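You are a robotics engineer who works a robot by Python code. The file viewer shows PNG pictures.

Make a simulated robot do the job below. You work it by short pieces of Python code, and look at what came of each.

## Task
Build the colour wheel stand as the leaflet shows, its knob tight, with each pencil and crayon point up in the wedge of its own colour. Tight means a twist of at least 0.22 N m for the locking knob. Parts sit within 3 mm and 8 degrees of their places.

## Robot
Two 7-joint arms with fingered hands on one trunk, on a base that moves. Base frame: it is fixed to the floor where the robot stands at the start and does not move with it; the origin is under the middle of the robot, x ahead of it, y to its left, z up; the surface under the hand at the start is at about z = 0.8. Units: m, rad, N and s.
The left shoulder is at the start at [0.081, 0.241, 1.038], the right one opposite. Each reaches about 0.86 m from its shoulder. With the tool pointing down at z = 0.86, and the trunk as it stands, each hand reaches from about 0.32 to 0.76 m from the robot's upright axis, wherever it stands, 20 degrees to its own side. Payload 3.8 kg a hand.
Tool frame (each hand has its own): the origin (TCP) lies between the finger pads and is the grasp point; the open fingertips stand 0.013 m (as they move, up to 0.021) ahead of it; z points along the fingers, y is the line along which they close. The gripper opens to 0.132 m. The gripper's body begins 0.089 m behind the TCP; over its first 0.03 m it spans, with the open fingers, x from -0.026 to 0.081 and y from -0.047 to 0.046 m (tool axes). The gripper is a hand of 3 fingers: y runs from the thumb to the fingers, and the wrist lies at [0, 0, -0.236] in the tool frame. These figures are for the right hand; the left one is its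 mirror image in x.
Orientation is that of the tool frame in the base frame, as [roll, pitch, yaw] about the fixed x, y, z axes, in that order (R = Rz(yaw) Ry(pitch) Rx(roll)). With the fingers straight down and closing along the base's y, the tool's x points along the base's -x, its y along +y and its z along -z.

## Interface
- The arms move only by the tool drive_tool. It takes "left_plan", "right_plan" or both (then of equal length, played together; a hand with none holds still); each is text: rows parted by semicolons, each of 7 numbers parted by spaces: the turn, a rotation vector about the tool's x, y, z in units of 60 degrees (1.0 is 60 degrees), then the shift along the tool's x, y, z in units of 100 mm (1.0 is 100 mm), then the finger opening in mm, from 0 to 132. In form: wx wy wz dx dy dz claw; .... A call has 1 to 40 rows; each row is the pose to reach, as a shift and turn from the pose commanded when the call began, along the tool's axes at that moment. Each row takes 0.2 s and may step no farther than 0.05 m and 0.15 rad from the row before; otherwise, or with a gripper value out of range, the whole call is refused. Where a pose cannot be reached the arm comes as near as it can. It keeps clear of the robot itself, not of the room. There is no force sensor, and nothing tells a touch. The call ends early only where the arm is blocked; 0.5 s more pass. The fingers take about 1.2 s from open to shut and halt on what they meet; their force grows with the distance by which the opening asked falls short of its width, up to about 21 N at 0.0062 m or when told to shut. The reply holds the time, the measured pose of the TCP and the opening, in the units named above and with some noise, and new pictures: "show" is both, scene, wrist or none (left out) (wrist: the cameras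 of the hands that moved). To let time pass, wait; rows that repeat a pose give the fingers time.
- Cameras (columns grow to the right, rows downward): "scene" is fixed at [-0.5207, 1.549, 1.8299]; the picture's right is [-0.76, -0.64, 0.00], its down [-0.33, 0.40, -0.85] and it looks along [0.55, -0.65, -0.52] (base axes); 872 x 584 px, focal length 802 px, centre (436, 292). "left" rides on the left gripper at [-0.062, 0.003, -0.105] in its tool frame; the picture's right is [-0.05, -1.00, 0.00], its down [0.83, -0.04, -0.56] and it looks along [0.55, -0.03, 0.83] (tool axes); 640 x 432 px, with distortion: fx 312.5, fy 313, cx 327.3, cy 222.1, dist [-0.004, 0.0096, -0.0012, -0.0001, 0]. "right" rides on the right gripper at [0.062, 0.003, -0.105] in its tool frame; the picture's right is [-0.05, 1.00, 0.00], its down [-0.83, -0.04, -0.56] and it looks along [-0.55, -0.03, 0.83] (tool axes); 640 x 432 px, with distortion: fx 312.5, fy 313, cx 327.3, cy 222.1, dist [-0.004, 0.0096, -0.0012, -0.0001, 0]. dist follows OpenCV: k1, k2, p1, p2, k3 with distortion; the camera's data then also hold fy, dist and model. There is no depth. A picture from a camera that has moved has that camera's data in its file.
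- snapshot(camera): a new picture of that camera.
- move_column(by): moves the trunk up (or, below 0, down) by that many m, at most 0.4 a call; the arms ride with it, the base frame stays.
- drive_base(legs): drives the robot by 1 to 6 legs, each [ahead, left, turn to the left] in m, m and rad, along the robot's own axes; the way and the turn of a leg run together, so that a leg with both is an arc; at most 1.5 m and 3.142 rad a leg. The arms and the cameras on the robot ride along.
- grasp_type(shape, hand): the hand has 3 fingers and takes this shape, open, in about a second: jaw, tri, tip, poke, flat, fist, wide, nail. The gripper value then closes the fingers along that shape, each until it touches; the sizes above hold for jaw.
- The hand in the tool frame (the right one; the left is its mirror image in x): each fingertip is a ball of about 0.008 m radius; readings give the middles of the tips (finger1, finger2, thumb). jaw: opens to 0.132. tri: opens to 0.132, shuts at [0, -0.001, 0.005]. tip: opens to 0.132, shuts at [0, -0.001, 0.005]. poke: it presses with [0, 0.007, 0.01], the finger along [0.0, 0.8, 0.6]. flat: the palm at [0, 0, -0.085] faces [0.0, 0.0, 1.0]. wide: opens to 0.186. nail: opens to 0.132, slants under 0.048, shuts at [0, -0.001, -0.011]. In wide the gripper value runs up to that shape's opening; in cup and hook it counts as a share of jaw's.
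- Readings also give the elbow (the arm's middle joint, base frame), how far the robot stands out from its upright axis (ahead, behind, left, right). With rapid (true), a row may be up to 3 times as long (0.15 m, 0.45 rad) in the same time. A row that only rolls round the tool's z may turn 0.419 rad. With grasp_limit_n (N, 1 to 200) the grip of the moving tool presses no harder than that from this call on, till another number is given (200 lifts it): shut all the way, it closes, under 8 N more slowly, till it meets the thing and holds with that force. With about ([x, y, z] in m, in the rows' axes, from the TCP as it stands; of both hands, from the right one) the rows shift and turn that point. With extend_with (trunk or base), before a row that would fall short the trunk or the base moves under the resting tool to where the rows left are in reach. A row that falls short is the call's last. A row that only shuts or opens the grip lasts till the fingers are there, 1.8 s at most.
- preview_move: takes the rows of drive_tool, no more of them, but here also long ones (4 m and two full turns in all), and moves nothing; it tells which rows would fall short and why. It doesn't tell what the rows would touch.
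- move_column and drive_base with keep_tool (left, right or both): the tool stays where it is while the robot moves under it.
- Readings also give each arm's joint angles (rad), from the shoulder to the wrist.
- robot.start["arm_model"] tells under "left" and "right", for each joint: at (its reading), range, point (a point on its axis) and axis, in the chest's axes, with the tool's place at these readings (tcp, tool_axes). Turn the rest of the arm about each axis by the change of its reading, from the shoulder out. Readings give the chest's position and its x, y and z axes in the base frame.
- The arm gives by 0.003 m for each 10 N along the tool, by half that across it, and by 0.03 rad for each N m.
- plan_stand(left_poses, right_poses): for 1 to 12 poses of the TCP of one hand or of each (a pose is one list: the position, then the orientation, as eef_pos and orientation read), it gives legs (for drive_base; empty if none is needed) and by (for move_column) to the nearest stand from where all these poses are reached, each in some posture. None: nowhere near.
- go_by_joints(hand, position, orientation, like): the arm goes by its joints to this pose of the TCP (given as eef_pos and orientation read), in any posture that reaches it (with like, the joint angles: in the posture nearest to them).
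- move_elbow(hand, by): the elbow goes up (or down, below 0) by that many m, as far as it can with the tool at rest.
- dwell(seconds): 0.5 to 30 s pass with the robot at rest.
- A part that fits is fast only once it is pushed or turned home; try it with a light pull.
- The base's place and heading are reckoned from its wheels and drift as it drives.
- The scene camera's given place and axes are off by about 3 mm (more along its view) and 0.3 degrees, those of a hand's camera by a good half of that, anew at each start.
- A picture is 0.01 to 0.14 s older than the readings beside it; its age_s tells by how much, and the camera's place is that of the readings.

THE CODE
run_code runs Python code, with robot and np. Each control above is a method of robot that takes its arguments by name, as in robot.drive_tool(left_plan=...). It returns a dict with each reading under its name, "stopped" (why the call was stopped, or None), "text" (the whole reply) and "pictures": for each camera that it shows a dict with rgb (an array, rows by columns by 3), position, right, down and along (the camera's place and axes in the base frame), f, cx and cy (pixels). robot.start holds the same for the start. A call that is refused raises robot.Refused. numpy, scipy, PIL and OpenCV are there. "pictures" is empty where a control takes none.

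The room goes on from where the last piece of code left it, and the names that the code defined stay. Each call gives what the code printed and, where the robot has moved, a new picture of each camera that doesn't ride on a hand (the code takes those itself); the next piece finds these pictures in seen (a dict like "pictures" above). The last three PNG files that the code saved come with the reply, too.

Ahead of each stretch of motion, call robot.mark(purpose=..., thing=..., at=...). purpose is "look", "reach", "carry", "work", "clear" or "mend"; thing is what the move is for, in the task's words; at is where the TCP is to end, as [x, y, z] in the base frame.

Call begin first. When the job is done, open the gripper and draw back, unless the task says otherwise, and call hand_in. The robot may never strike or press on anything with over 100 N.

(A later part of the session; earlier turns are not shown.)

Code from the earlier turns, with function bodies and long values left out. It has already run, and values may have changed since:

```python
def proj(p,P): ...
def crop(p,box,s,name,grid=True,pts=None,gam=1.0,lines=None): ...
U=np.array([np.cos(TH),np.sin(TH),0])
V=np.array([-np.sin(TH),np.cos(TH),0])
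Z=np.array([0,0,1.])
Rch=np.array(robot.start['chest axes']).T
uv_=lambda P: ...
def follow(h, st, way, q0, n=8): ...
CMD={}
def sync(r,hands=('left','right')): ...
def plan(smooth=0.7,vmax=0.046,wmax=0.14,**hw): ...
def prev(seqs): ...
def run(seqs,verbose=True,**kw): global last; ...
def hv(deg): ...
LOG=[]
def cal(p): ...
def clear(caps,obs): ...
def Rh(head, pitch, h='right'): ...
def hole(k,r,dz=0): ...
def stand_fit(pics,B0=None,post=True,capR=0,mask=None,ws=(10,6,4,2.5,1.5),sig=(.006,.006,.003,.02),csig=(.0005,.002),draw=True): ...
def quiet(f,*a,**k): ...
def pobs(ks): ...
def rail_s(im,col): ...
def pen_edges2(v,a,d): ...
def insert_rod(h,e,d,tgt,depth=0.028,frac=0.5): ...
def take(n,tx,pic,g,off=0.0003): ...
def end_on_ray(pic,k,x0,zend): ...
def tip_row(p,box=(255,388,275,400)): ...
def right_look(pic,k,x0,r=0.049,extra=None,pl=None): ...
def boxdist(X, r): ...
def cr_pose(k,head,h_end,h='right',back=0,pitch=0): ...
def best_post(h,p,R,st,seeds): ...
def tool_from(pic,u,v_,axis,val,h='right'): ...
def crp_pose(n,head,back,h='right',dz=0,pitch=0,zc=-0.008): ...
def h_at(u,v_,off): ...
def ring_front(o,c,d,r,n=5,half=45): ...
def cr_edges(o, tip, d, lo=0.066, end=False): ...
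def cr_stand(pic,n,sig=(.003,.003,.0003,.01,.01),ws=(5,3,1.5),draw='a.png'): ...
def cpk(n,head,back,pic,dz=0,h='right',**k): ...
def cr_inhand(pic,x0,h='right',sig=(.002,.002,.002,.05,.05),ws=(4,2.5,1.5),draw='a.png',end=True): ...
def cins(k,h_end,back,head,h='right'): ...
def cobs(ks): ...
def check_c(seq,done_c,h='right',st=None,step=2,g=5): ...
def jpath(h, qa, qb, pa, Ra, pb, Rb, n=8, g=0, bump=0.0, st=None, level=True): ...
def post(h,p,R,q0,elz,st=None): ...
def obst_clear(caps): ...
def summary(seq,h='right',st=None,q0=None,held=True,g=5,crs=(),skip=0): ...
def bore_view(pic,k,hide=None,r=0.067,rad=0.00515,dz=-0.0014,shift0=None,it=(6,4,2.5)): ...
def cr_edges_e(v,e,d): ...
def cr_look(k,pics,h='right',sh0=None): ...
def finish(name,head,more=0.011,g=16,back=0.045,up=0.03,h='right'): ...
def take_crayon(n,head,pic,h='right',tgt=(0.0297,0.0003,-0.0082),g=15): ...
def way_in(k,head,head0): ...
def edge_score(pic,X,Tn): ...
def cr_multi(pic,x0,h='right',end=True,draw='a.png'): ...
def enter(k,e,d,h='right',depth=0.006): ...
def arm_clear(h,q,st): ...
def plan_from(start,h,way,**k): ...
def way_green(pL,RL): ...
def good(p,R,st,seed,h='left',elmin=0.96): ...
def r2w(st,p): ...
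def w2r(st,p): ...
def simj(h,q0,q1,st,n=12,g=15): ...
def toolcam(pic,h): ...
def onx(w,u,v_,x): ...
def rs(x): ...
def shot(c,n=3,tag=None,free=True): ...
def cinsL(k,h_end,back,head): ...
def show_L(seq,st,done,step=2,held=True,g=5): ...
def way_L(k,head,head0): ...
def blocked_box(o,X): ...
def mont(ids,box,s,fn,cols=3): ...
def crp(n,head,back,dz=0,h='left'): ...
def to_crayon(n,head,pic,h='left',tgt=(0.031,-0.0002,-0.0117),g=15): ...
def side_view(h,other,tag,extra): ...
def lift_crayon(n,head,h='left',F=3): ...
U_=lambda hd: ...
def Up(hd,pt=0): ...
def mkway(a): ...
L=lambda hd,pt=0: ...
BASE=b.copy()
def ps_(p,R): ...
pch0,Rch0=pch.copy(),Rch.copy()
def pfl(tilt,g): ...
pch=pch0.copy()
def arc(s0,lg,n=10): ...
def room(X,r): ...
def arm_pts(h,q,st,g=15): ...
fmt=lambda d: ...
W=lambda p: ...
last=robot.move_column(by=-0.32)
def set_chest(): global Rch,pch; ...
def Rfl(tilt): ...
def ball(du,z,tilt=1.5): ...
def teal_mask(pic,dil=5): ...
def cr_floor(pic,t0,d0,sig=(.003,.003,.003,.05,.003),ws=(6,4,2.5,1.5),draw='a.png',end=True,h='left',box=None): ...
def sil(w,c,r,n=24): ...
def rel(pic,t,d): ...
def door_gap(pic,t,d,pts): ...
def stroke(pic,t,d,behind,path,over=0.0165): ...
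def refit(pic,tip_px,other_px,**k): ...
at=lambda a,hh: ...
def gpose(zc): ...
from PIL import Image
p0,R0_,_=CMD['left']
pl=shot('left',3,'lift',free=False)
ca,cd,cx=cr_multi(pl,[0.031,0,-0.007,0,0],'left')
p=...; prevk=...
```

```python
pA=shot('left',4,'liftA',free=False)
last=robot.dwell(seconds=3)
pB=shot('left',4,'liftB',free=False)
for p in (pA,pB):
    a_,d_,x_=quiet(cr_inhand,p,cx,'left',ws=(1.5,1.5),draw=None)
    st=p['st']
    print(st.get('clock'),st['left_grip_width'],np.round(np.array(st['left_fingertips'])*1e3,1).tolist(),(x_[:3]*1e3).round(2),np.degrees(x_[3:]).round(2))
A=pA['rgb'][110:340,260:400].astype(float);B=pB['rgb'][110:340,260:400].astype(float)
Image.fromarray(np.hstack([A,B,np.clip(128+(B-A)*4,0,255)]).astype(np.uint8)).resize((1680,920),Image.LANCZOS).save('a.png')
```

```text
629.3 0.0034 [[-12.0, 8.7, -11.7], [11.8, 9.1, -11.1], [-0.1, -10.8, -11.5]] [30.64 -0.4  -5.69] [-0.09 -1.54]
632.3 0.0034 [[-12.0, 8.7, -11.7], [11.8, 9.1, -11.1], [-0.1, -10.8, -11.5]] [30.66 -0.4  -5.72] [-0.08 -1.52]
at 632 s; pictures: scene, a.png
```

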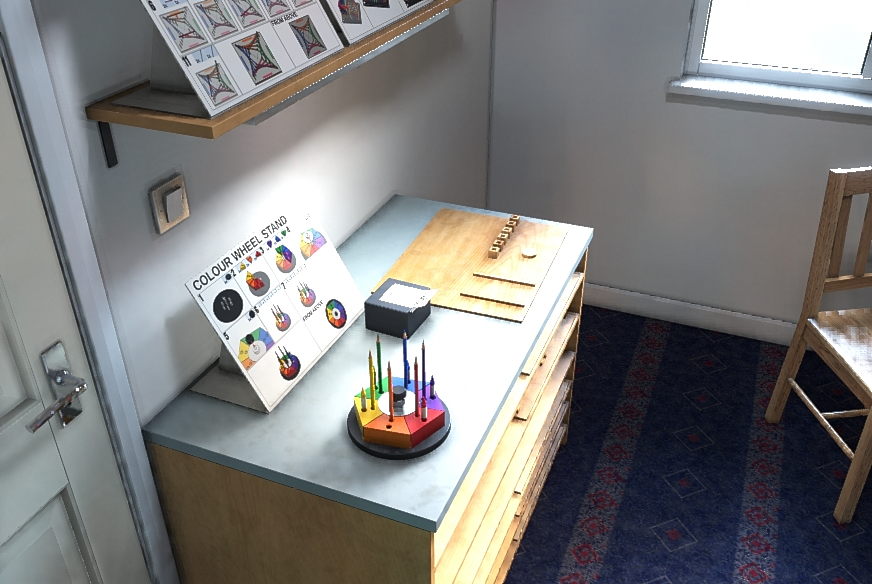

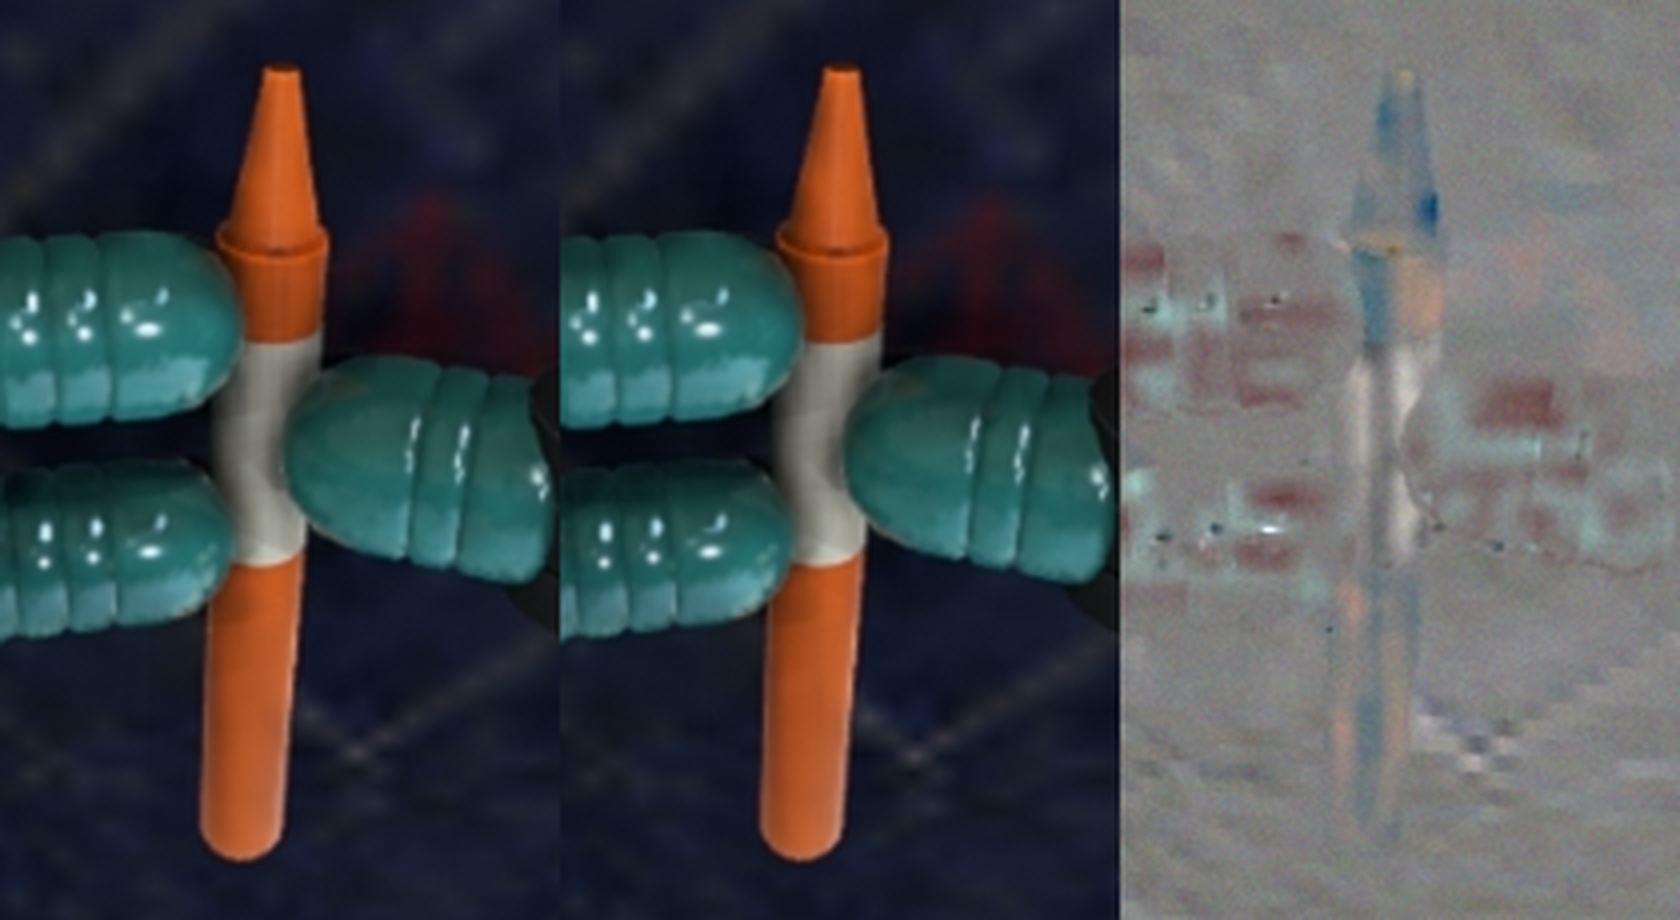

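```python
sync(last) if False else None
print(BASE,hole(2,0.067),ca,cd,cx)
```

```text
[ 0.2973  0.6979  0.814  -0.0453] [0.2665 0.7574 0.8505] [ 0.0593 -0.0003 -0.0073] [-0.9996 -0.0016  0.0267] [ 0.0307 -0.0004 -0.0057 -0.0016 -0.0267]
at 632 s; pictures: none, as the robot has not moved
```

```python
S4=list(last['robot x, y, heading']); q0=np.array(last['left_joint angles']); pC,RC=pch.copy(),Rch.copy()
p0,R0_,_=CMD['left']
HD=-64
pH,RH=cinsL(2,0.035,0.045,HD)
print('hover',pH,uv_(pH))
def trial(start,way,q0,step=3,**k):
    seq=plan_from(start,'left',way,**k)
    out=follow('left',S4,[(s[0],s[1]) for s in seq['left']],q0,n=2)
    for i,(s,o) in enumerate(zip(seq['left'],out)):
        t,caps,X,r=arm_pts('left',o[0],S4,5)
        if i%step==0 or i==len(out)-1: print(i,s[0].round(2),w2r(S4,s[0]).round(2) if False else '',np.degrees(o[0]).round(0),'el',o[3].round(2),'m %.2f e %.4f'%(o[1],o[2]),fmt(room(X,r)),'pen %.3f'%clear(caps,pobs(range(6)))[0])
    return seq,out
def W(u,v,z): return U*u+V*v+Z*z
print('crouched')
way=[(W(0.80,1.36,0.22),Rh(-69,72,'left'),0,0.04),(W(0.68,1.12,0.60),Rh(-66,30,'left'),0,0.046),(W(0.52,0.88,0.90),Up(HD,4),0,0.046),(pH-hv(HD)*0.06+Z*0.015,RH,0,0.03),(pH,RH,0,0.02)]
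seqC,outC=trial(CMD['left'],way,q0)
prev(seqC)
```

```text
hover [0.2496 0.7929 0.945 ] [0.4741 0.6828 0.945 ]
crouched
0 [0.37 1.63 0.04]  [ -0.  31.  15.  74.  55. -40.  36.] el [0.2  1.66 0.51] m 0.94 e 0.0000 table 0.463 door 0.025 handle 0.399 cup 0.741 floor 0.039 pen 0.633
3 [0.37 1.58 0.13]  [-14.  29.  20.  99.  58. -43.  42.] el [0.15 1.7  0.57] m 0.79 e 0.0000 table 0.465 door 0.047 handle 0.399 cup 0.733 floor 0.130 pen 0.634
6 [0.36 1.53 0.23]  [-25.  24.  28. 121.  64. -45.  43.] el [0.11 1.71 0.62] m 0.41 e 0.0000 table 0.467 door 0.074 handle 0.398 cup 0.709 floor 0.234 pen 0.635
9 [0.35 1.45 0.34]  [-34.  20.  33. 141.  71. -43.  47.] el [0.07 1.72 0.67] m 0.06 e 0.0000 table 0.467 door 0.111 handle 0.397 cup 0.679 floor 0.340 pen 0.634
12 [0.33 1.37 0.45]  [-65.  54.  31. 144.  67.  11.  70.] el [0.24 1.71 0.85] m 0.00 e 0.0715 table 0.463 door 0.102 handle 0.392 cup 0.736 floor 0.416 pen 0.630
15 [0.32 1.3  0.56]  [-66.  39.  48. 144.   8.  20. 141.] el [0.16 1.71 0.87] m 0.00 e 0.1578 table 0.441 door 0.065 handle 0.388 cup 0.731 floor 0.509 pen 0.630
18 [0.3  1.21 0.67]  [-66.  35.  91. 144.  17.  23. 172.] el [0.14 1.7  0.89] m 0.00 e 0.2626 table 0.353 door 0.027 handle 0.205 cup 0.725 floor 0.687 pen 0.606
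21 [0.27 1.12 0.76]  [-66.  18. 147. 144.  72.  19. 172.] el [0.04 1.66 0.9 ] m 0.00 e 0.4420 table 0.364 door 0.189 handle 0.144 cup 0.634 floor 0.687 pen 0.488
24 [0.25 1.03 0.86]  [ -26.  147.  130.  144.   52. -105.  172.] el [0.46 1.32 0.85] m 0.00 e 0.0592 table 0.142 door 0.055 handle 0.103 cup 0.738 floor 0.674 pen 0.280
27 [0.23 0.95 0.92]  [-11. 147. 111. 130.  46. -90. 172.] el [0.44 1.33 0.89] m 0.00 e 0.0747 table 0.131 door 0.068 handle 0.083 cup 0.739 floor 0.669 pen 0.220
30 [0.23 0.87 0.95]  [-14. 147. 110. 120.  39. -81. 172.] el [0.45 1.33 0.88] m 0.00 e 0.1512 table 0.142 door 0.065 handle 0.086 cup 0.739 floor 0.670 pen 0.178
33 [0.24 0.81 0.95]  [-19. 147. 109. 113.  33. -75. 172.] el [0.45 1.32 0.86] m 0.00 e 0.1993 table 0.131 door 0.061 handle 0.094 cup 0.738 floor 0.671 pen 0.148
35 [0.25 0.79 0.95]  [-21. 147. 109. 112.  31. -73. 172.] el [0.46 1.32 0.85] m 0.00 e 0.2089 table 0.125 door 0.060 handle 0.097 cup 0.738 floor 0.672 pen 0.141
rows 36 | left hand would fall short: row 11, 12, 13, 14, 15, 16, 17, 18, 19, 20, 21, 22, 23, 24, 25, 26, 27, 28, 29, 30, 31, 32, 33, 34, 35, 36 (row 11: joint 4 at its end (1 is at the shoulder); short by 0.02 m and 0.035 rad; another posture of the arm reaches the last pose; with extend_with the robot looks for a place from which the rows are in reach)
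left fingertips at the last pose, as now bent (base frame): [[0.251, 0.807, 0.958], [0.251, 0.806, 0.934], [0.233, 0.799, 0.946]]
at 632 s; pictures: scene
```

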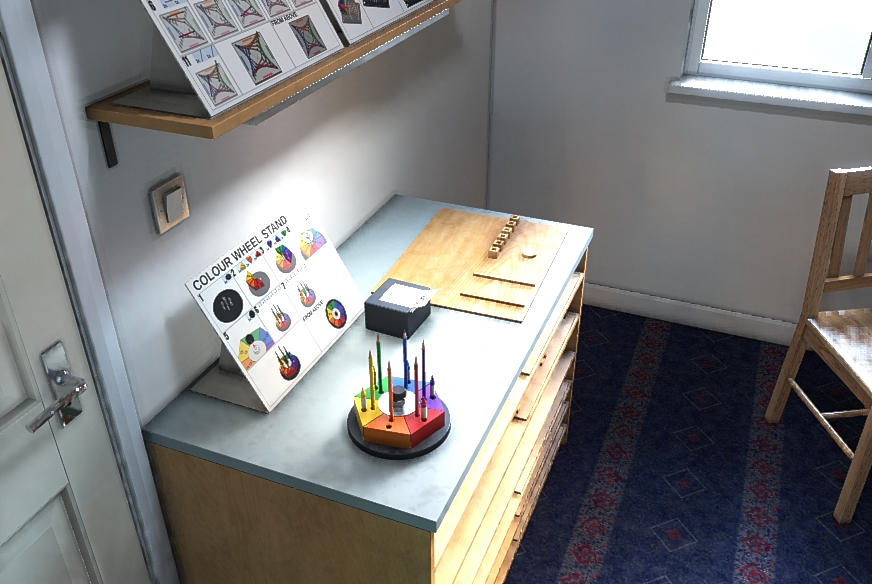

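```python
print('crouched wide')
way=[(W(0.78,1.30,0.10),Rh(-69,75,'left'),0,0.04),(W(0.66,1.02,0.25),Rh(-66,45,'left'),0,0.046),(W(0.56,0.88,0.55),Rh(-64,15,'left'),0,0.046),(W(0.52,0.86,0.86),Up(HD,2),0,0.046),(pH-hv(HD)*0.06+Z*0.015,RH,0,0.03),(pH,RH,0,0.02)]
seqC,outC=trial(CMD['left'],way,q0)
prev(seqC)
print('standing')
pch,Rch=pch0.copy(),Rch0.copy()
pS=p0+Z*0.32
qs=follow('left',S4,[(pS,R0_)],q0+np.radians([-30,0,0,0,0,0,0]),n=20)[0][0]; print(np.degrees(qs).round())
way=[(W(0.78,1.30,0.42),Rh(-69,70,'left'),0,0.04),(W(0.64,1.02,0.62),Rh(-66,35,'left'),0,0.046),(W(0.53,0.86,0.88),Up(HD,4),0,0.046),(pH-hv(HD)*0.06+Z*0.015,RH,0,0.03),(pH,RH,0,0.02)]
seqS,outS=trial([pS,R0_,0],way,qs)
pch,Rch=pC.copy(),RC.copy()
```

```text
crouched wide
0 [0.37 1.62 0.03]  [  1.  30.  14.  73.  54. -40.  36.] el [0.2  1.66 0.51] m 0.93 e 0.0000 table 0.463 door 0.026 handle 0.399 cup 0.741 floor 0.035 pen 0.633
3 [0.36 1.53 0.07]  [ -4.  26.  15.  93.  48. -42.  47.] el [0.16 1.67 0.52] m 0.86 e 0.0000 table 0.464 door 0.066 handle 0.399 cup 0.735 floor 0.075 pen 0.633
6 [0.35 1.42 0.13]  [ -5.  20.  14. 110.  40. -44.  57.] el [0.13 1.66 0.51] m 0.59 e 0.0000 table 0.427 door 0.114 handle 0.399 cup 0.715 floor 0.126 pen 0.633
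9 [0.34 1.3  0.19]  [ -1.  14.   8. 123.  28. -45.  67.] el [0.11 1.63 0.49] m 0.36 e 0.0000 table 0.345 door 0.167 handle 0.399 cup 0.688 floor 0.182 pen 0.633
12 [0.33 1.18 0.25]  [  7.   9.  -0. 130.  13. -46.  78.] el [0.1  1.58 0.45] m 0.24 e 0.0000 table 0.244 door 0.218 handle 0.399 cup 0.670 floor 0.242 pen 0.632
15 [0.31 1.11 0.36]  [ 11.   4.  -9. 143.  -0. -50.  85.] el [0.09 1.55 0.44] m 0.03 e 0.0000 table 0.186 door 0.262 handle 0.399 cup 0.654 floor 0.346 pen 0.537
18 [0.29 1.05 0.47]  [ 17. -16. -17. 144.  -9. -50.  71.] el [0.01 1.45 0.44] m 0.00 e 0.0439 table 0.123 door 0.289 handle 0.398 cup 0.571 floor 0.391 pen 0.448
21 [0.27 1.   0.59]  [ 35. -20. -30. 144. -32. -62.  81.] el [0.04 1.36 0.43] m 0.00 e 0.0693 table 0.070 door 0.288 handle 0.396 cup 0.601 floor 0.375 pen 0.346
24 [0.25 0.99 0.73]  [ 75. -20. -29. 144. -45. -94.  83.] el [0.11 1.2  0.46] m 0.00 e 0.0791 table 0.054 door 0.287 handle 0.387 cup 0.711 floor 0.412 pen 0.239
27 [0.24 0.97 0.85]  [ 107.  -18.  -17.  144.  -41. -112.   81.] el [0.15 1.1  0.57] m 0.00 e 0.0193 table 0.086 door 0.287 handle 0.320 cup 0.752 floor 0.520 pen 0.225
30 [0.23 0.91 0.91]  [ 119.  -11.  -13.  128.  -32. -108.   94.] el [0.19 1.07 0.62] m 0.10 e 0.0000 table 0.092 door 0.288 handle 0.331 cup 0.758 floor 0.572 pen 0.169
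33 [0.23 0.84 0.96]  [ 127.   -3.  -14.  111.  -23. -102.  107.] el [0.23 1.06 0.67] m 0.21 e 0.0000 table 0.115 door 0.288 handle 0.359 cup 0.758 floor 0.619 pen 0.110
36 [0.25 0.8  0.95]  [126.  -0. -15. 104. -20. -93. 111.] el [0.25 1.06 0.66] m 0.36 e 0.0000 table 0.106 door 0.288 handle 0.361 cup 0.758 floor 0.614 pen 0.060
37 [0.25 0.79 0.95]  [126.  -1. -14. 103. -21. -92. 110.] el [0.24 1.06 0.66] m 0.38 e 0.0000 table 0.105 door 0.288 handle 0.363 cup 0.758 floor 0.612 pen 0.056
rows 38 | left hand would fall short: row 17, 18, 19, 20, 21, 22, 23, 24, 25, 26, 27, 28, 29, 30, 31, 32, 33, 34, 35, 36, 37, 38 (row 17: the arm would meet the robot's body; short by 0.034 m and 0.052 rad; another posture of the arm reaches the last pose; with extend_with the robot looks for a place from which the rows are in reach)
left fingertips at the last pose, as now bent (base frame): [[0.251, 0.807, 0.958], [0.251, 0.806, 0.934], [0.233, 0.799, 0.946]]
standing
[ -5.  31.  11.  70.  47. -47.  41.]
0 [0.37 1.62 0.35]  [ -6.  31.  11.  72.  47. -47.  42.] el [0.17 1.69 0.8 ] m 0.94 e 0.0000 table 0.570 door 0.026 handle 0.387 cup 0.723 floor 0.355 pen 0.693
3 [0.36 1.53 0.39]  [-10.  27.  11.  90.  46. -47.  48.] el [0.14 1.7  0.81] m 0.87 e 0.0000 table 0.512 door 0.066 handle 0.388 cup 0.715 floor 0.395 pen 0.694
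6 [0.35 1.42 0.45]  [-12.  22.  10. 106.  42. -46.  56.] el [0.11 1.69 0.8 ] m 0.66 e 0.0000 table 0.445 door 0.115 handle 0.388 cup 0.698 floor 0.450 pen 0.694
9 [0.33 1.31 0.52]  [-10.  15.   5. 120.  32. -45.  66.] el [0.08 1.66 0.78] m 0.43 e 0.0000 table 0.364 door 0.170 handle 0.354 cup 0.674 floor 0.519 pen 0.595
12 [0.31 1.2  0.6 ]  [ -3.   9.  -3. 127.  17. -44.  76.] el [0.07 1.62 0.76] m 0.30 e 0.0000 table 0.268 door 0.226 handle 0.316 cup 0.653 floor 0.588 pen 0.495
15 [0.29 1.11 0.69]  [  4.   4. -12. 133.   0. -43.  88.] el [0.07 1.57 0.74] m 0.19 e 0.0000 table 0.194 door 0.277 handle 0.300 cup 0.644 floor 0.679 pen 0.386
18 [0.27 1.04 0.8 ]  [ 16.   1. -22. 135. -18. -45.  99.] el [0.09 1.5  0.72] m 0.16 e 0.0000 table 0.131 door 0.315 handle 0.295 cup 0.653 floor 0.668 pen 0.288
21 [0.25 0.96 0.89]  [ 33.  -1. -28. 129. -32. -49. 112.] el [0.13 1.41 0.72] m 0.24 e 0.0000 table 0.099 door 0.314 handle 0.305 cup 0.691 floor 0.668 pen 0.215
24 [0.23 0.89 0.94]  [ 50.  -2. -30. 117. -37. -55. 120.] el [0.16 1.33 0.74] m 0.36 e 0.0000 table 0.110 door 0.313 handle 0.336 cup 0.718 floor 0.693 pen 0.149
27 [0.23 0.82 0.95]  [ 61.  -4. -28. 104. -38. -53. 126.] el [0.18 1.28 0.77] m 0.34 e 0.0000 table 0.123 door 0.312 handle 0.325 cup 0.729 floor 0.723 pen 0.091
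30 [0.25 0.79 0.95]  [ 64.  -5. -25.  96. -39. -48. 129.] el [0.18 1.26 0.78] m 0.32 e 0.0000 table 0.109 door 0.312 handle 0.321 cup 0.731 floor 0.735 pen 0.056
at 632 s; pictures: scene
```

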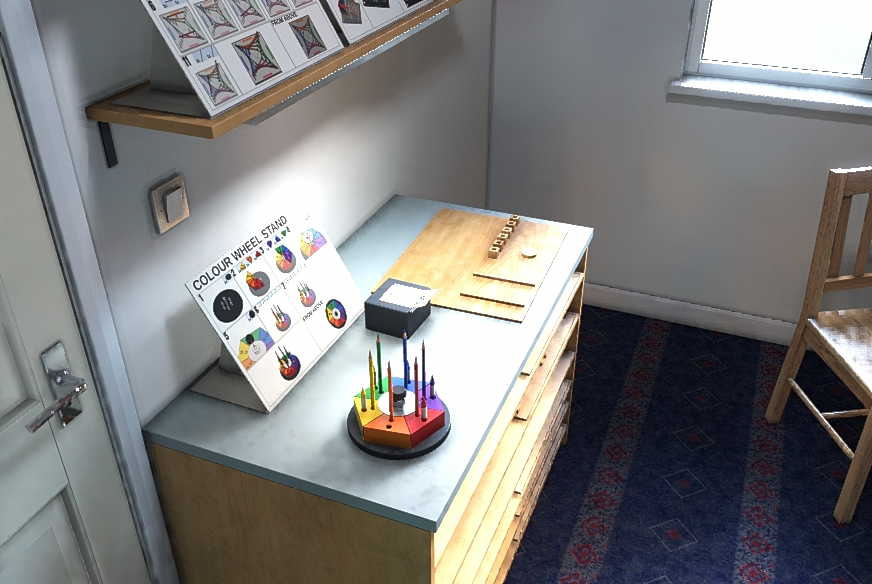

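```python
way=[(W(0.785,1.32,0.09),Rh(-69,78,'left'),0,0.025)]
seq=plan(left=way); prev(seq)
robot.mark(purpose='carry',thing='orange crayon',at=[float(x) for x in way[-1][0]])
run(seq)
def hold(tag,draw='a.png'):
    global pl,ca,cd,cx
    pl=shot('left',3,tag,free=False)
    ca,cd,cx=cr_inhand(pl,cx,'left',ws=(1.5,1.5),draw=draw)
    print(last['left_grip_width'],np.round(np.array(last['left_fingertips'])*1e3,1).tolist(),'elbow',last['left_elbow'])
hold('c1')
```

```text
rows 9 | every row is in reach
left fingertips at the last pose, as now bent (base frame): [[0.37, 1.486, 0.103], [0.362, 1.508, 0.098], [0.347, 1.49, 0.102]]
left t=634.5 pos [0.3586 1.492  0.0914] err mm [ 1.6 -1.7  1.4] rot deg [-0.22  0.01 -0.09] grip 0.0025 q [ -4.  23.  16. 100.  44. -45.  51.]
crayon in hand: tip 31.7 y -0.66 z -6.17 yaw 0.05 pitch -1.07 end [58.3 -0.7 -7.3] 51 0.24
0.0025 [[-12.0, 8.7, -11.7], [11.8, 9.1, -11.1], [-0.1, -10.8, -11.5]] elbow [0.1476, 1.6625, 0.5147]
at 634 s; pictures: scene, a.png
```

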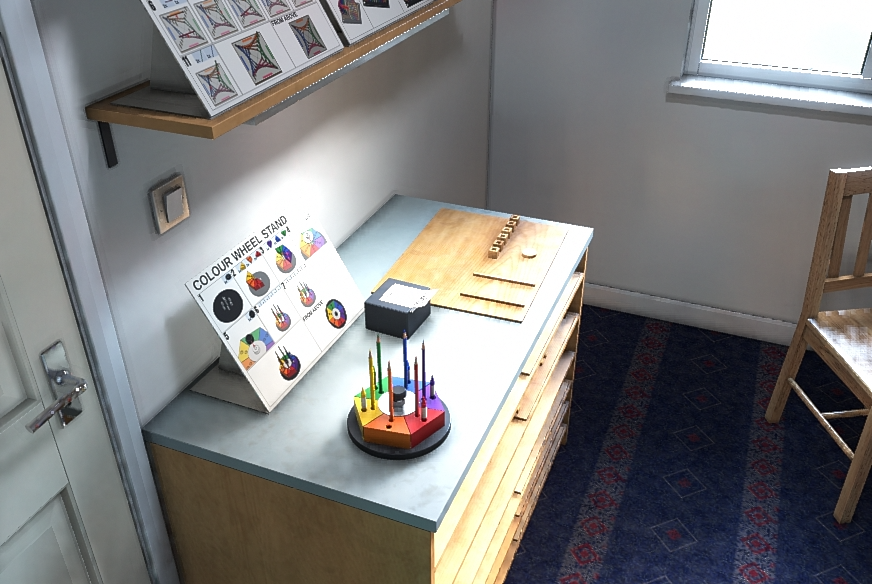

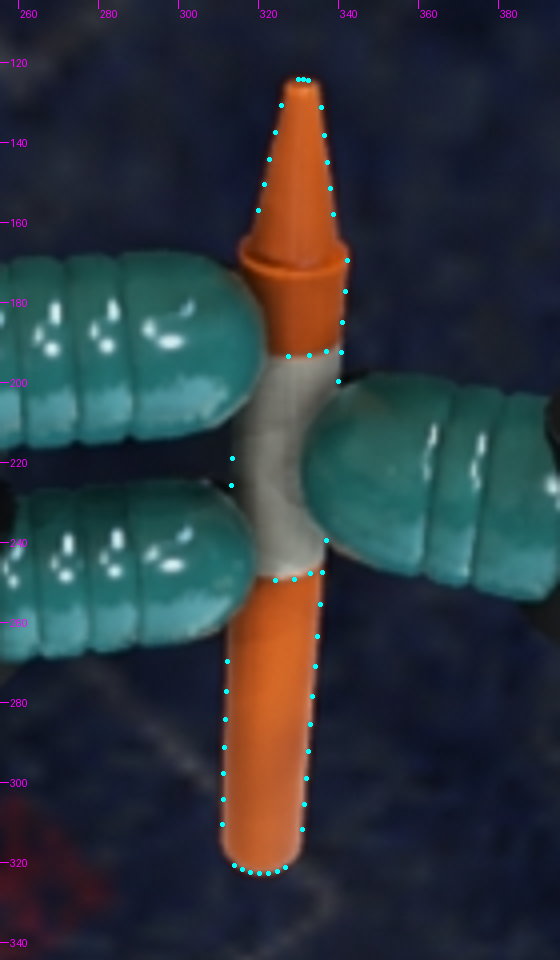

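```python
pC1=pl
way=[(W(0.72,1.14,0.10),Rh(-68,66,'left'),0,0.025)]
seq=plan(left=way); r=prev(seq)
_=trial(CMD['left'],way,np.array(last['left_joint angles']))
```

```text
rows 10 | every row is in reach
left fingertips at the last pose, as now bent (base frame): [[0.361, 1.298, 0.115], [0.352, 1.318, 0.105], [0.338, 1.301, 0.111]]
0 [0.36 1.49 0.09]  [ -4.  23.  15. 100.  43. -45.  52.] el [0.15 1.66 0.51] m 0.77 e 0.0000 table 0.464 door 0.087 handle 0.399 cup 0.727 floor 0.091 pen 0.633
3 [0.35 1.42 0.09]  [ -0.  21.  12. 104.  36. -45.  59.] el [0.14 1.64 0.49] m 0.70 e 0.0000 table 0.421 door 0.111 handle 0.399 cup 0.723 floor 0.094 pen 0.633
6 [0.35 1.35 0.1 ]  [  5.  18.   8. 106.  29. -45.  65.] el [0.14 1.62 0.47] m 0.66 e 0.0000 table 0.363 door 0.139 handle 0.399 cup 0.719 floor 0.096 pen 0.632
9 [0.35 1.3  0.1 ]  [  9.  17.   5. 106.  24. -45.  71.] el [0.15 1.6  0.45] m 0.66 e 0.0000 table 0.326 door 0.157 handle 0.399 cup 0.721 floor 0.098 pen 0.631
at 634 s; pictures: scene
```

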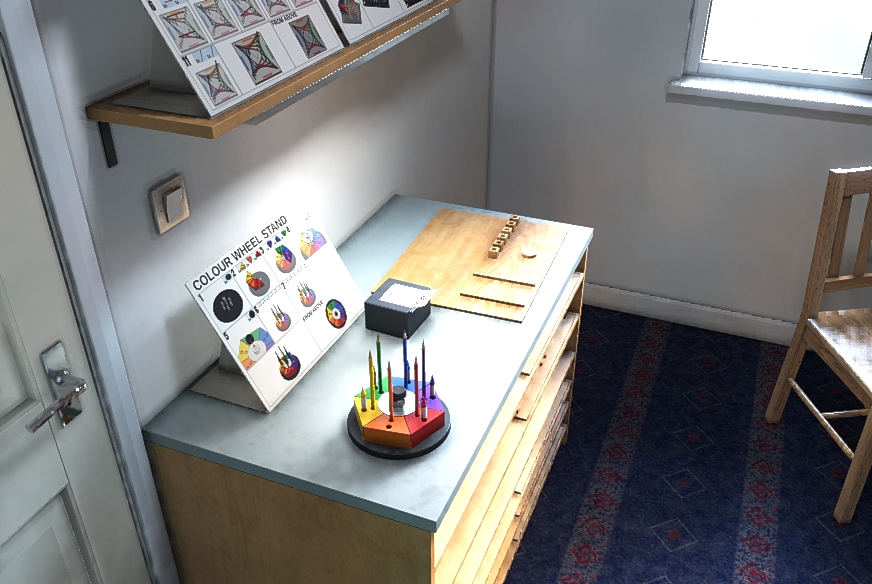

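```python
robot.mark(purpose='carry',thing='orange crayon',at=[float(x) for x in way[-1][0]])
run(seq); hold('c2',None)
def cmp(pA,pB,f='a.png'):
    A=pA['rgb'][110:340,260:400].astype(float);B=pB['rgb'][110:340,260:400].astype(float)
    Image.fromarray(np.hstack([A,B,np.clip(128+(B-A)*2,0,255)]).astype(np.uint8)).resize((1680,920),Image.LANCZOS).save(f)
cmp(pC1,pl)
```

```text
left t=637.0 pos [0.3494 1.3001 0.0999] err mm [ 1.  -2.4 -0.1] rot deg [-0.1  -0.24 -0.36] grip 0.0025 q [ 10.  10.  11. 106.  26. -48.  61.]
crayon in hand: tip 31.8 y -0.66 z -6.25 yaw -0.00 pitch -0.91 end [58.2 -0.7 -7.2] 52 0.23
0.0025 [[-12.0, 8.7, -11.7], [11.8, 9.1, -11.1], [-0.1, -10.8, -11.5]] elbow [0.1189, 1.5802, 0.4417]
at 637 s; pictures: scene, a.png
```

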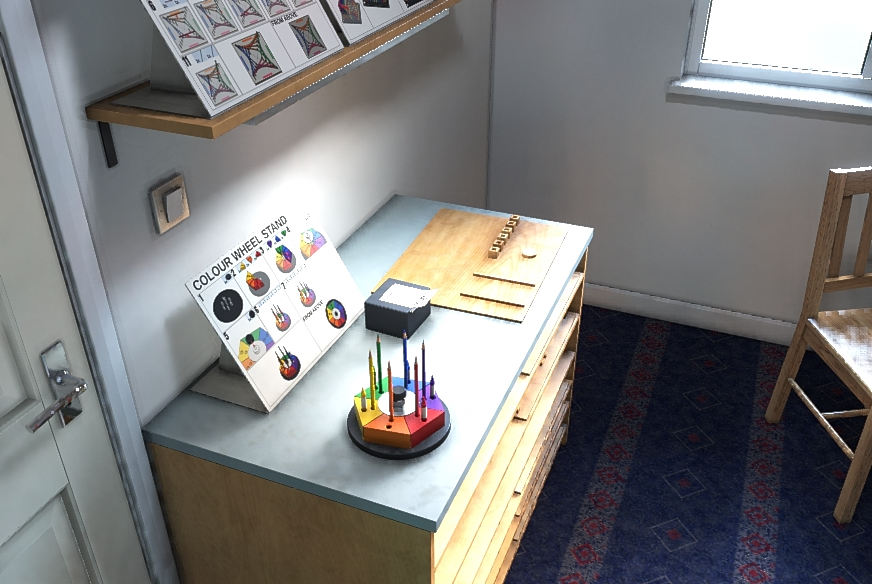

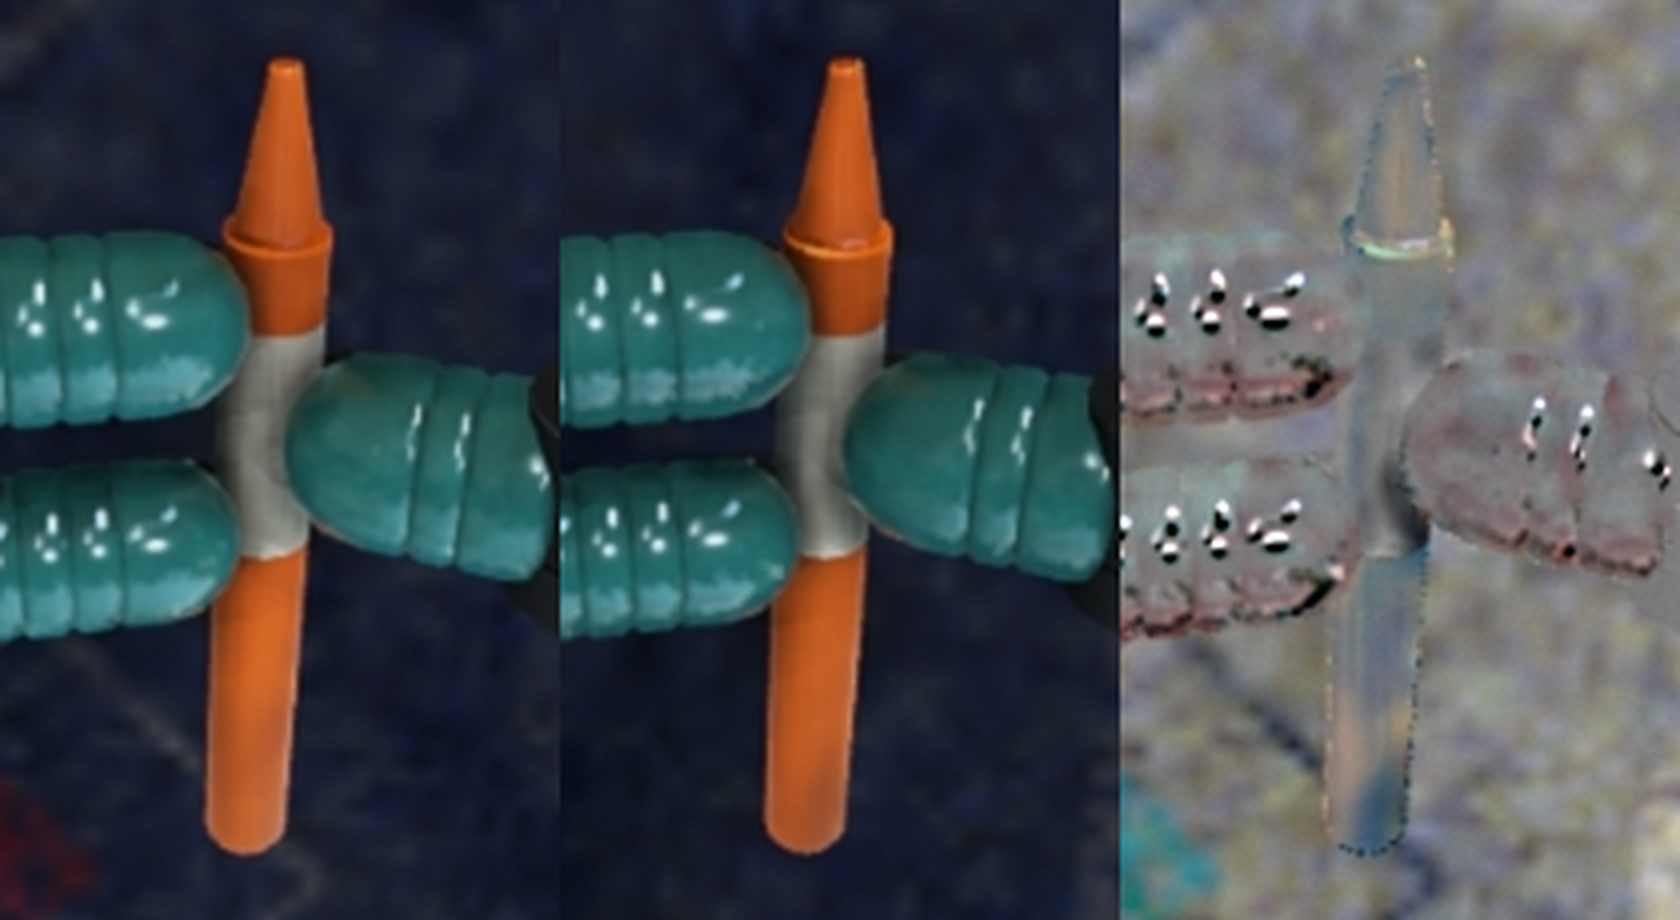

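```python
pC2=pl
p0=CMD['left'][0]
robot.mark(purpose='carry',thing='orange crayon',at=[float(p0[0]),float(p0[1]),float(p0[2]+0.32)])
last=robot.move_column(by=0.32); print(last['text'])
sync(last); set_chest(); print(pch,pch0,CMD['left'][2],CMD['right'][2])
hold('c3',None); cmp(pC2,pl)
```

```text
clock: 641.4
left_eef_pos: [0.3495, 1.301, 0.4184]
left_orientation: [3.14, 0.423, 1.959]
left_grip_width: 0.0027
left_shape: nail
left_fingertips: [[-0.012, 0.0087, -0.0117], [0.0118, 0.0091, -0.0111], [-0.0001, -0.0108, -0.0115]]
left_joint angles: [0.094, 0.096, 0.215, 1.733, 0.393, -0.969, 1.0]
left_elbow: [0.0924, 1.5717, 0.7326]
right_eef_pos: [-0.1978, 0.6673, 0.9373]
right_orientation: [-2.964, -1.172, -0.56]
right_grip_width: 0.0141
right_shape: nail
right_fingertips: [[0.0119, 0.0139, -0.0112], [-0.0123, 0.0153, -0.0095], [0.0004, -0.016, -0.0124]]
right_joint angles: [0.747, 2.339, -1.206, 1.773, 0.948, 0.93, 2.482]
right_elbow: [-0.4168, 0.9714, 1.2284]
trunk travel left (down, up): [-0.35, 0.132]
robot x, y, heading: [-0.0959, 1.3649, -0.878]
stands out: [0.496, 0.28, 0.382, 0.69]
chest position: [-0.0668, 1.3293, 1.0467]
chest axes: [[0.5558, -0.6728, -0.4884], [0.771, 0.6369, 0.0], [0.311, -0.3765, 0.8726]]
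[ 0.046  -0.0003  1.0467] [0.044  0.     1.0494] 0.0 15.0
crayon in hand: tip 31.8 y -0.66 z -6.27 yaw -0.01 pitch -0.88 end [58.2 -0.6 -7.2] 52 0.26
0.0027 [[-12.0, 8.7, -11.7], [11.8, 9.1, -11.1], [-0.1, -10.8, -11.5]] elbow [0.0924, 1.5717, 0.7326]
at 641 s; pictures: scene, a.png
```

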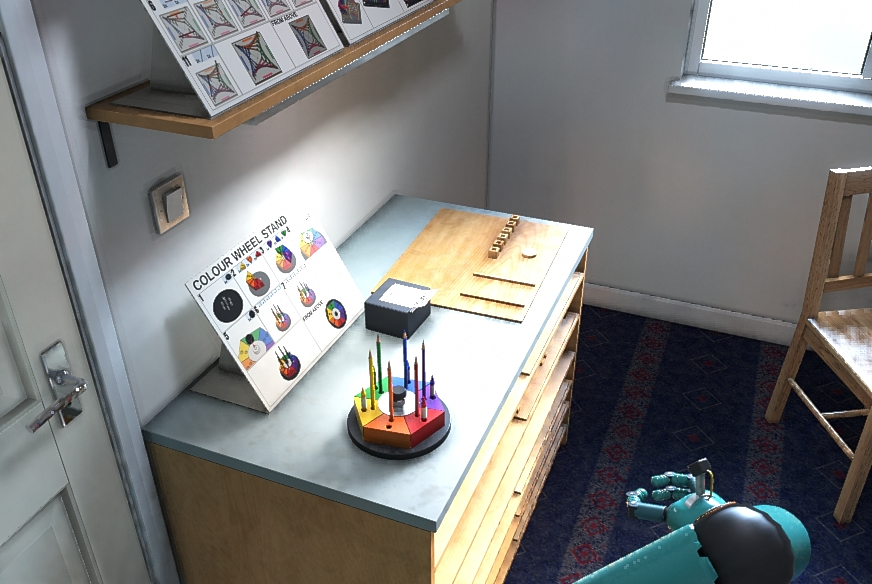

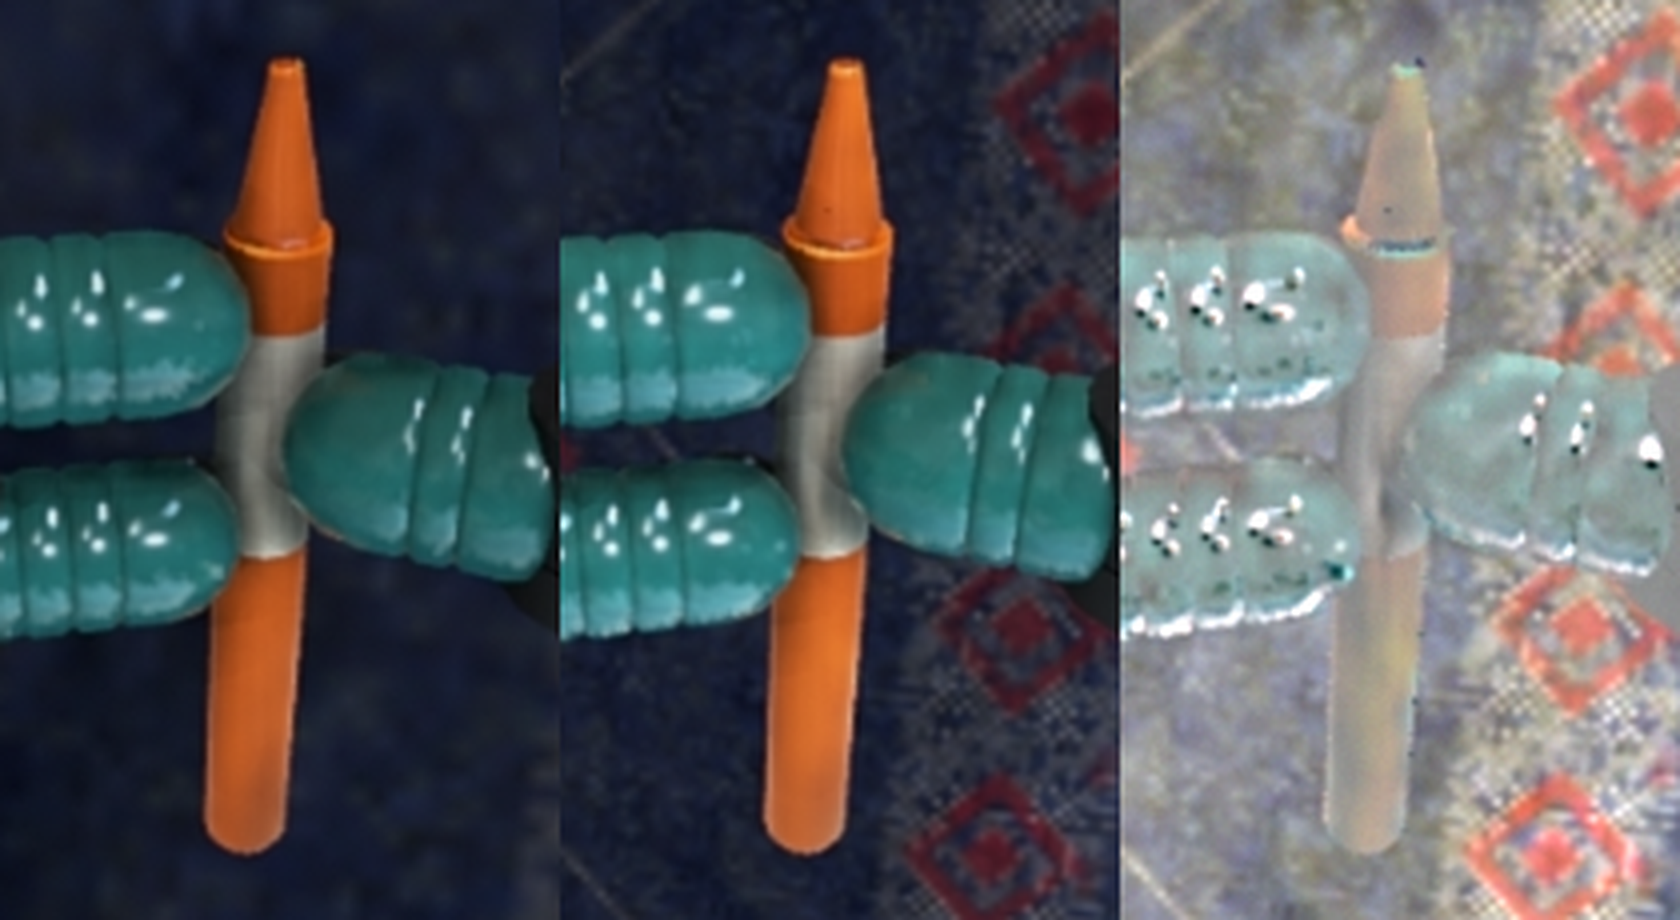

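```python
pC3=pl
pr=shot('right',4,'standS4',free=False)
Image.fromarray(pr['rgb']).resize((1280,864),Image.LANCZOS).save('b.png')
v=cal(pr); print(proj(v,BASE[:3]+[0,0,0.0365]))
B1=stand_fit([pr],BASE,post=False,capR=0.039,sig=(.02,.02,.004,.03),ws=(14,10,6,4,2.5,1.5))
```

```text
[[182.3875   7.7242]]
stand [0.2935 0.6921 0.813 ] yaw -2.78 319 0.5 0.25 cam [[ 0.      0.      0.      0.0039  0.0008 -0.0005]]
at 641 s; pictures: b.png, a.png
```

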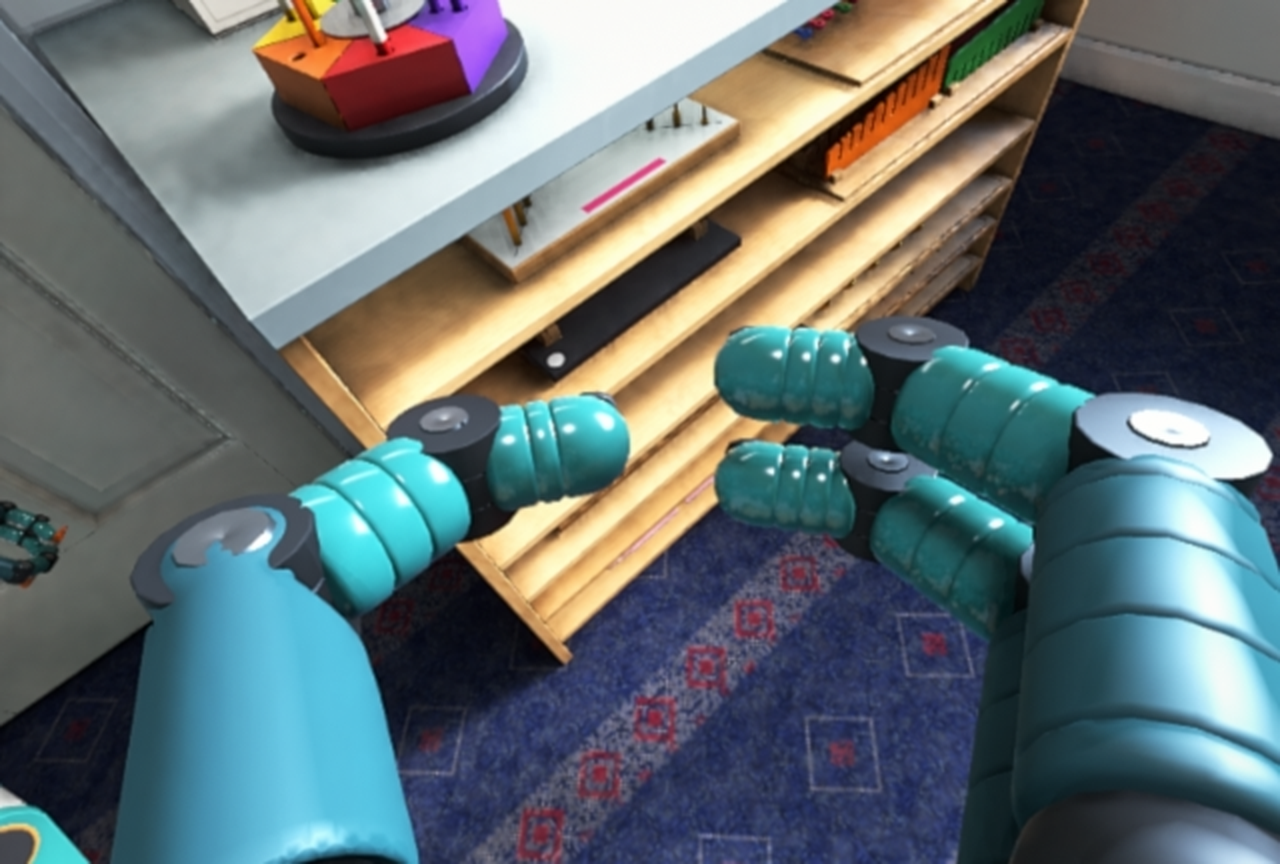

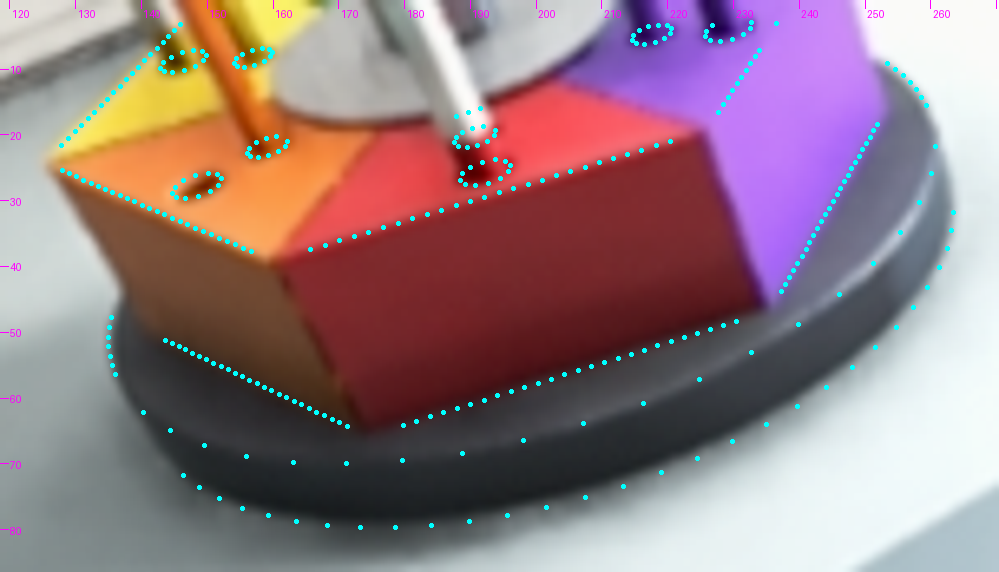

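```python
BASE=np.array(B1); BASE[2]=0.814
HD=-63
pH,RH=cinsL(2,0.026,0.008,HD)
print('hover',pH,uv_(pH))
way=[(W(0.66,1.01,0.60),Rh(-66,40,'left'),0,0.044),(W(0.56,0.87,0.87),Up(HD,8),0,0.044),(pH-hv(HD)*0.09+Z*0.018,RH,0,0.035),(pH-hv(HD)*0.02+Z*0.004,RH,0,0.022),(pH,RH,0,0.010)]
seq,out=trial(CMD['left'],way,np.array(last['left_joint angles']),step=2)
print([ (i,round(room(np.array([s[0]+s[1]@ca]),np.array([0.005]))['table'],3)) for i,s in enumerate(seq['left']) if i>10])
r=prev(seq)
```

```text
hover [0.2627 0.7535 0.9348] [0.4749 0.6413 0.9348]
0 [0.35 1.3  0.43]  [  5.   8.   9. 101.  23. -54.  62.] el [0.1  1.58 0.73] m 0.52 e 0.0000 table 0.322 door 0.159 handle 0.370 cup 0.675 floor 0.424 pen 0.597
2 [0.34 1.25 0.48]  [  3.  11.   3. 110.  21. -52.  70.] el [0.11 1.6  0.74] m 0.58 e 0.0000 table 0.301 door 0.180 handle 0.343 cup 0.680 floor 0.478 pen 0.549
4 [0.34 1.2  0.55]  [  3.  11.  -1. 120.  17. -50.  78.] el [0.11 1.6  0.74] m 0.43 e 0.0000 table 0.258 door 0.205 handle 0.318 cup 0.679 floor 0.543 pen 0.497
6 [0.33 1.15 0.62]  [  5.   9.  -5. 127.  10. -49.  85.] el [0.1  1.58 0.73] m 0.30 e 0.0000 table 0.216 door 0.232 handle 0.301 cup 0.675 floor 0.609 pen 0.449
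8 [0.31 1.1  0.69]  [  9.   7. -10. 133.   1. -50.  90.] el [0.1  1.55 0.72] m 0.19 e 0.0000 table 0.180 door 0.261 handle 0.284 cup 0.670 floor 0.675 pen 0.383
10 [0.3  1.06 0.77]  [ 15.   4. -16. 136.  -9. -52.  96.] el [0.11 1.51 0.72] m 0.14 e 0.0000 table 0.145 door 0.291 handle 0.283 cup 0.670 floor 0.666 pen 0.320
12 [0.28 1.02 0.84]  [ 24.   2. -21. 136. -20. -53. 103.] el [0.12 1.46 0.71] m 0.13 e 0.0000 table 0.113 door 0.314 handle 0.272 cup 0.684 floor 0.661 pen 0.268
14 [0.26 0.96 0.89]  [ 36.   1. -26. 131. -29. -56. 110.] el [0.15 1.4  0.72] m 0.20 e 0.0000 table 0.096 door 0.313 handle 0.288 cup 0.706 floor 0.666 pen 0.218
16 [0.25 0.9  0.92]  [ 47.  -2. -29. 121. -35. -57. 117.] el [0.16 1.34 0.73] m 0.36 e 0.0000 table 0.095 door 0.312 handle 0.320 cup 0.717 floor 0.683 pen 0.166
18 [0.23 0.85 0.94]  [ 57.  -4. -30. 109. -39. -57. 125.] el [0.17 1.29 0.76] m 0.34 e 0.0000 table 0.116 door 0.312 handle 0.331 cup 0.727 floor 0.710 pen 0.117
20 [0.24 0.8  0.95]  [ 63.  -5. -27.  99. -40. -52. 129.] el [0.18 1.26 0.78] m 0.32 e 0.0000 table 0.115 door 0.312 handle 0.322 cup 0.730 floor 0.729 pen 0.075
22 [0.25 0.77 0.94]  [ 67.  -6. -24.  90. -41. -47. 131.] el [0.18 1.24 0.79] m 0.30 e 0.0000 table 0.099 door 0.312 handle 0.318 cup 0.732 floor 0.743 pen 0.038
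24 [0.26 0.76 0.94]  [ 69.  -6. -21.  85. -42. -44. 133.] el [0.18 1.23 0.8 ] m 0.29 e 0.0000 table 0.092 door 0.312 handle 0.316 cup 0.733 floor 0.751 pen 0.021
25 [0.26 0.75 0.93]  [ 70.  -7. -21.  85. -42. -44. 133.] el [0.18 1.23 0.8 ] m 0.29 e 0.0000 table 0.092 door 0.312 handle 0.316 cup 0.733 floor 0.752 pen 0.019
[(11, np.float64(0.142)), (12, np.float64(0.119)), (13, np.float64(0.095)), (14, np.float64(0.073)), (15, np.float64(0.056)), (16, np.float64(0.053)), (17, np.float64(0.063)), (18, np.float64(0.076)), (19, np.float64(0.081)), (20, np.float64(0.078)), (21, np.float64(0.074)), (22, np.float64(0.07)), (23, np.float64(0.068)), (24, np.float64(0.067)), (25, np.float64(0.066))]
rows 26 | every row is in reach
left fingertips at the last pose, as now bent (base frame): [[0.263, 0.767, 0.948], [0.263, 0.767, 0.924], [0.245, 0.759, 0.936]]
at 641 s; pictures: scene
```

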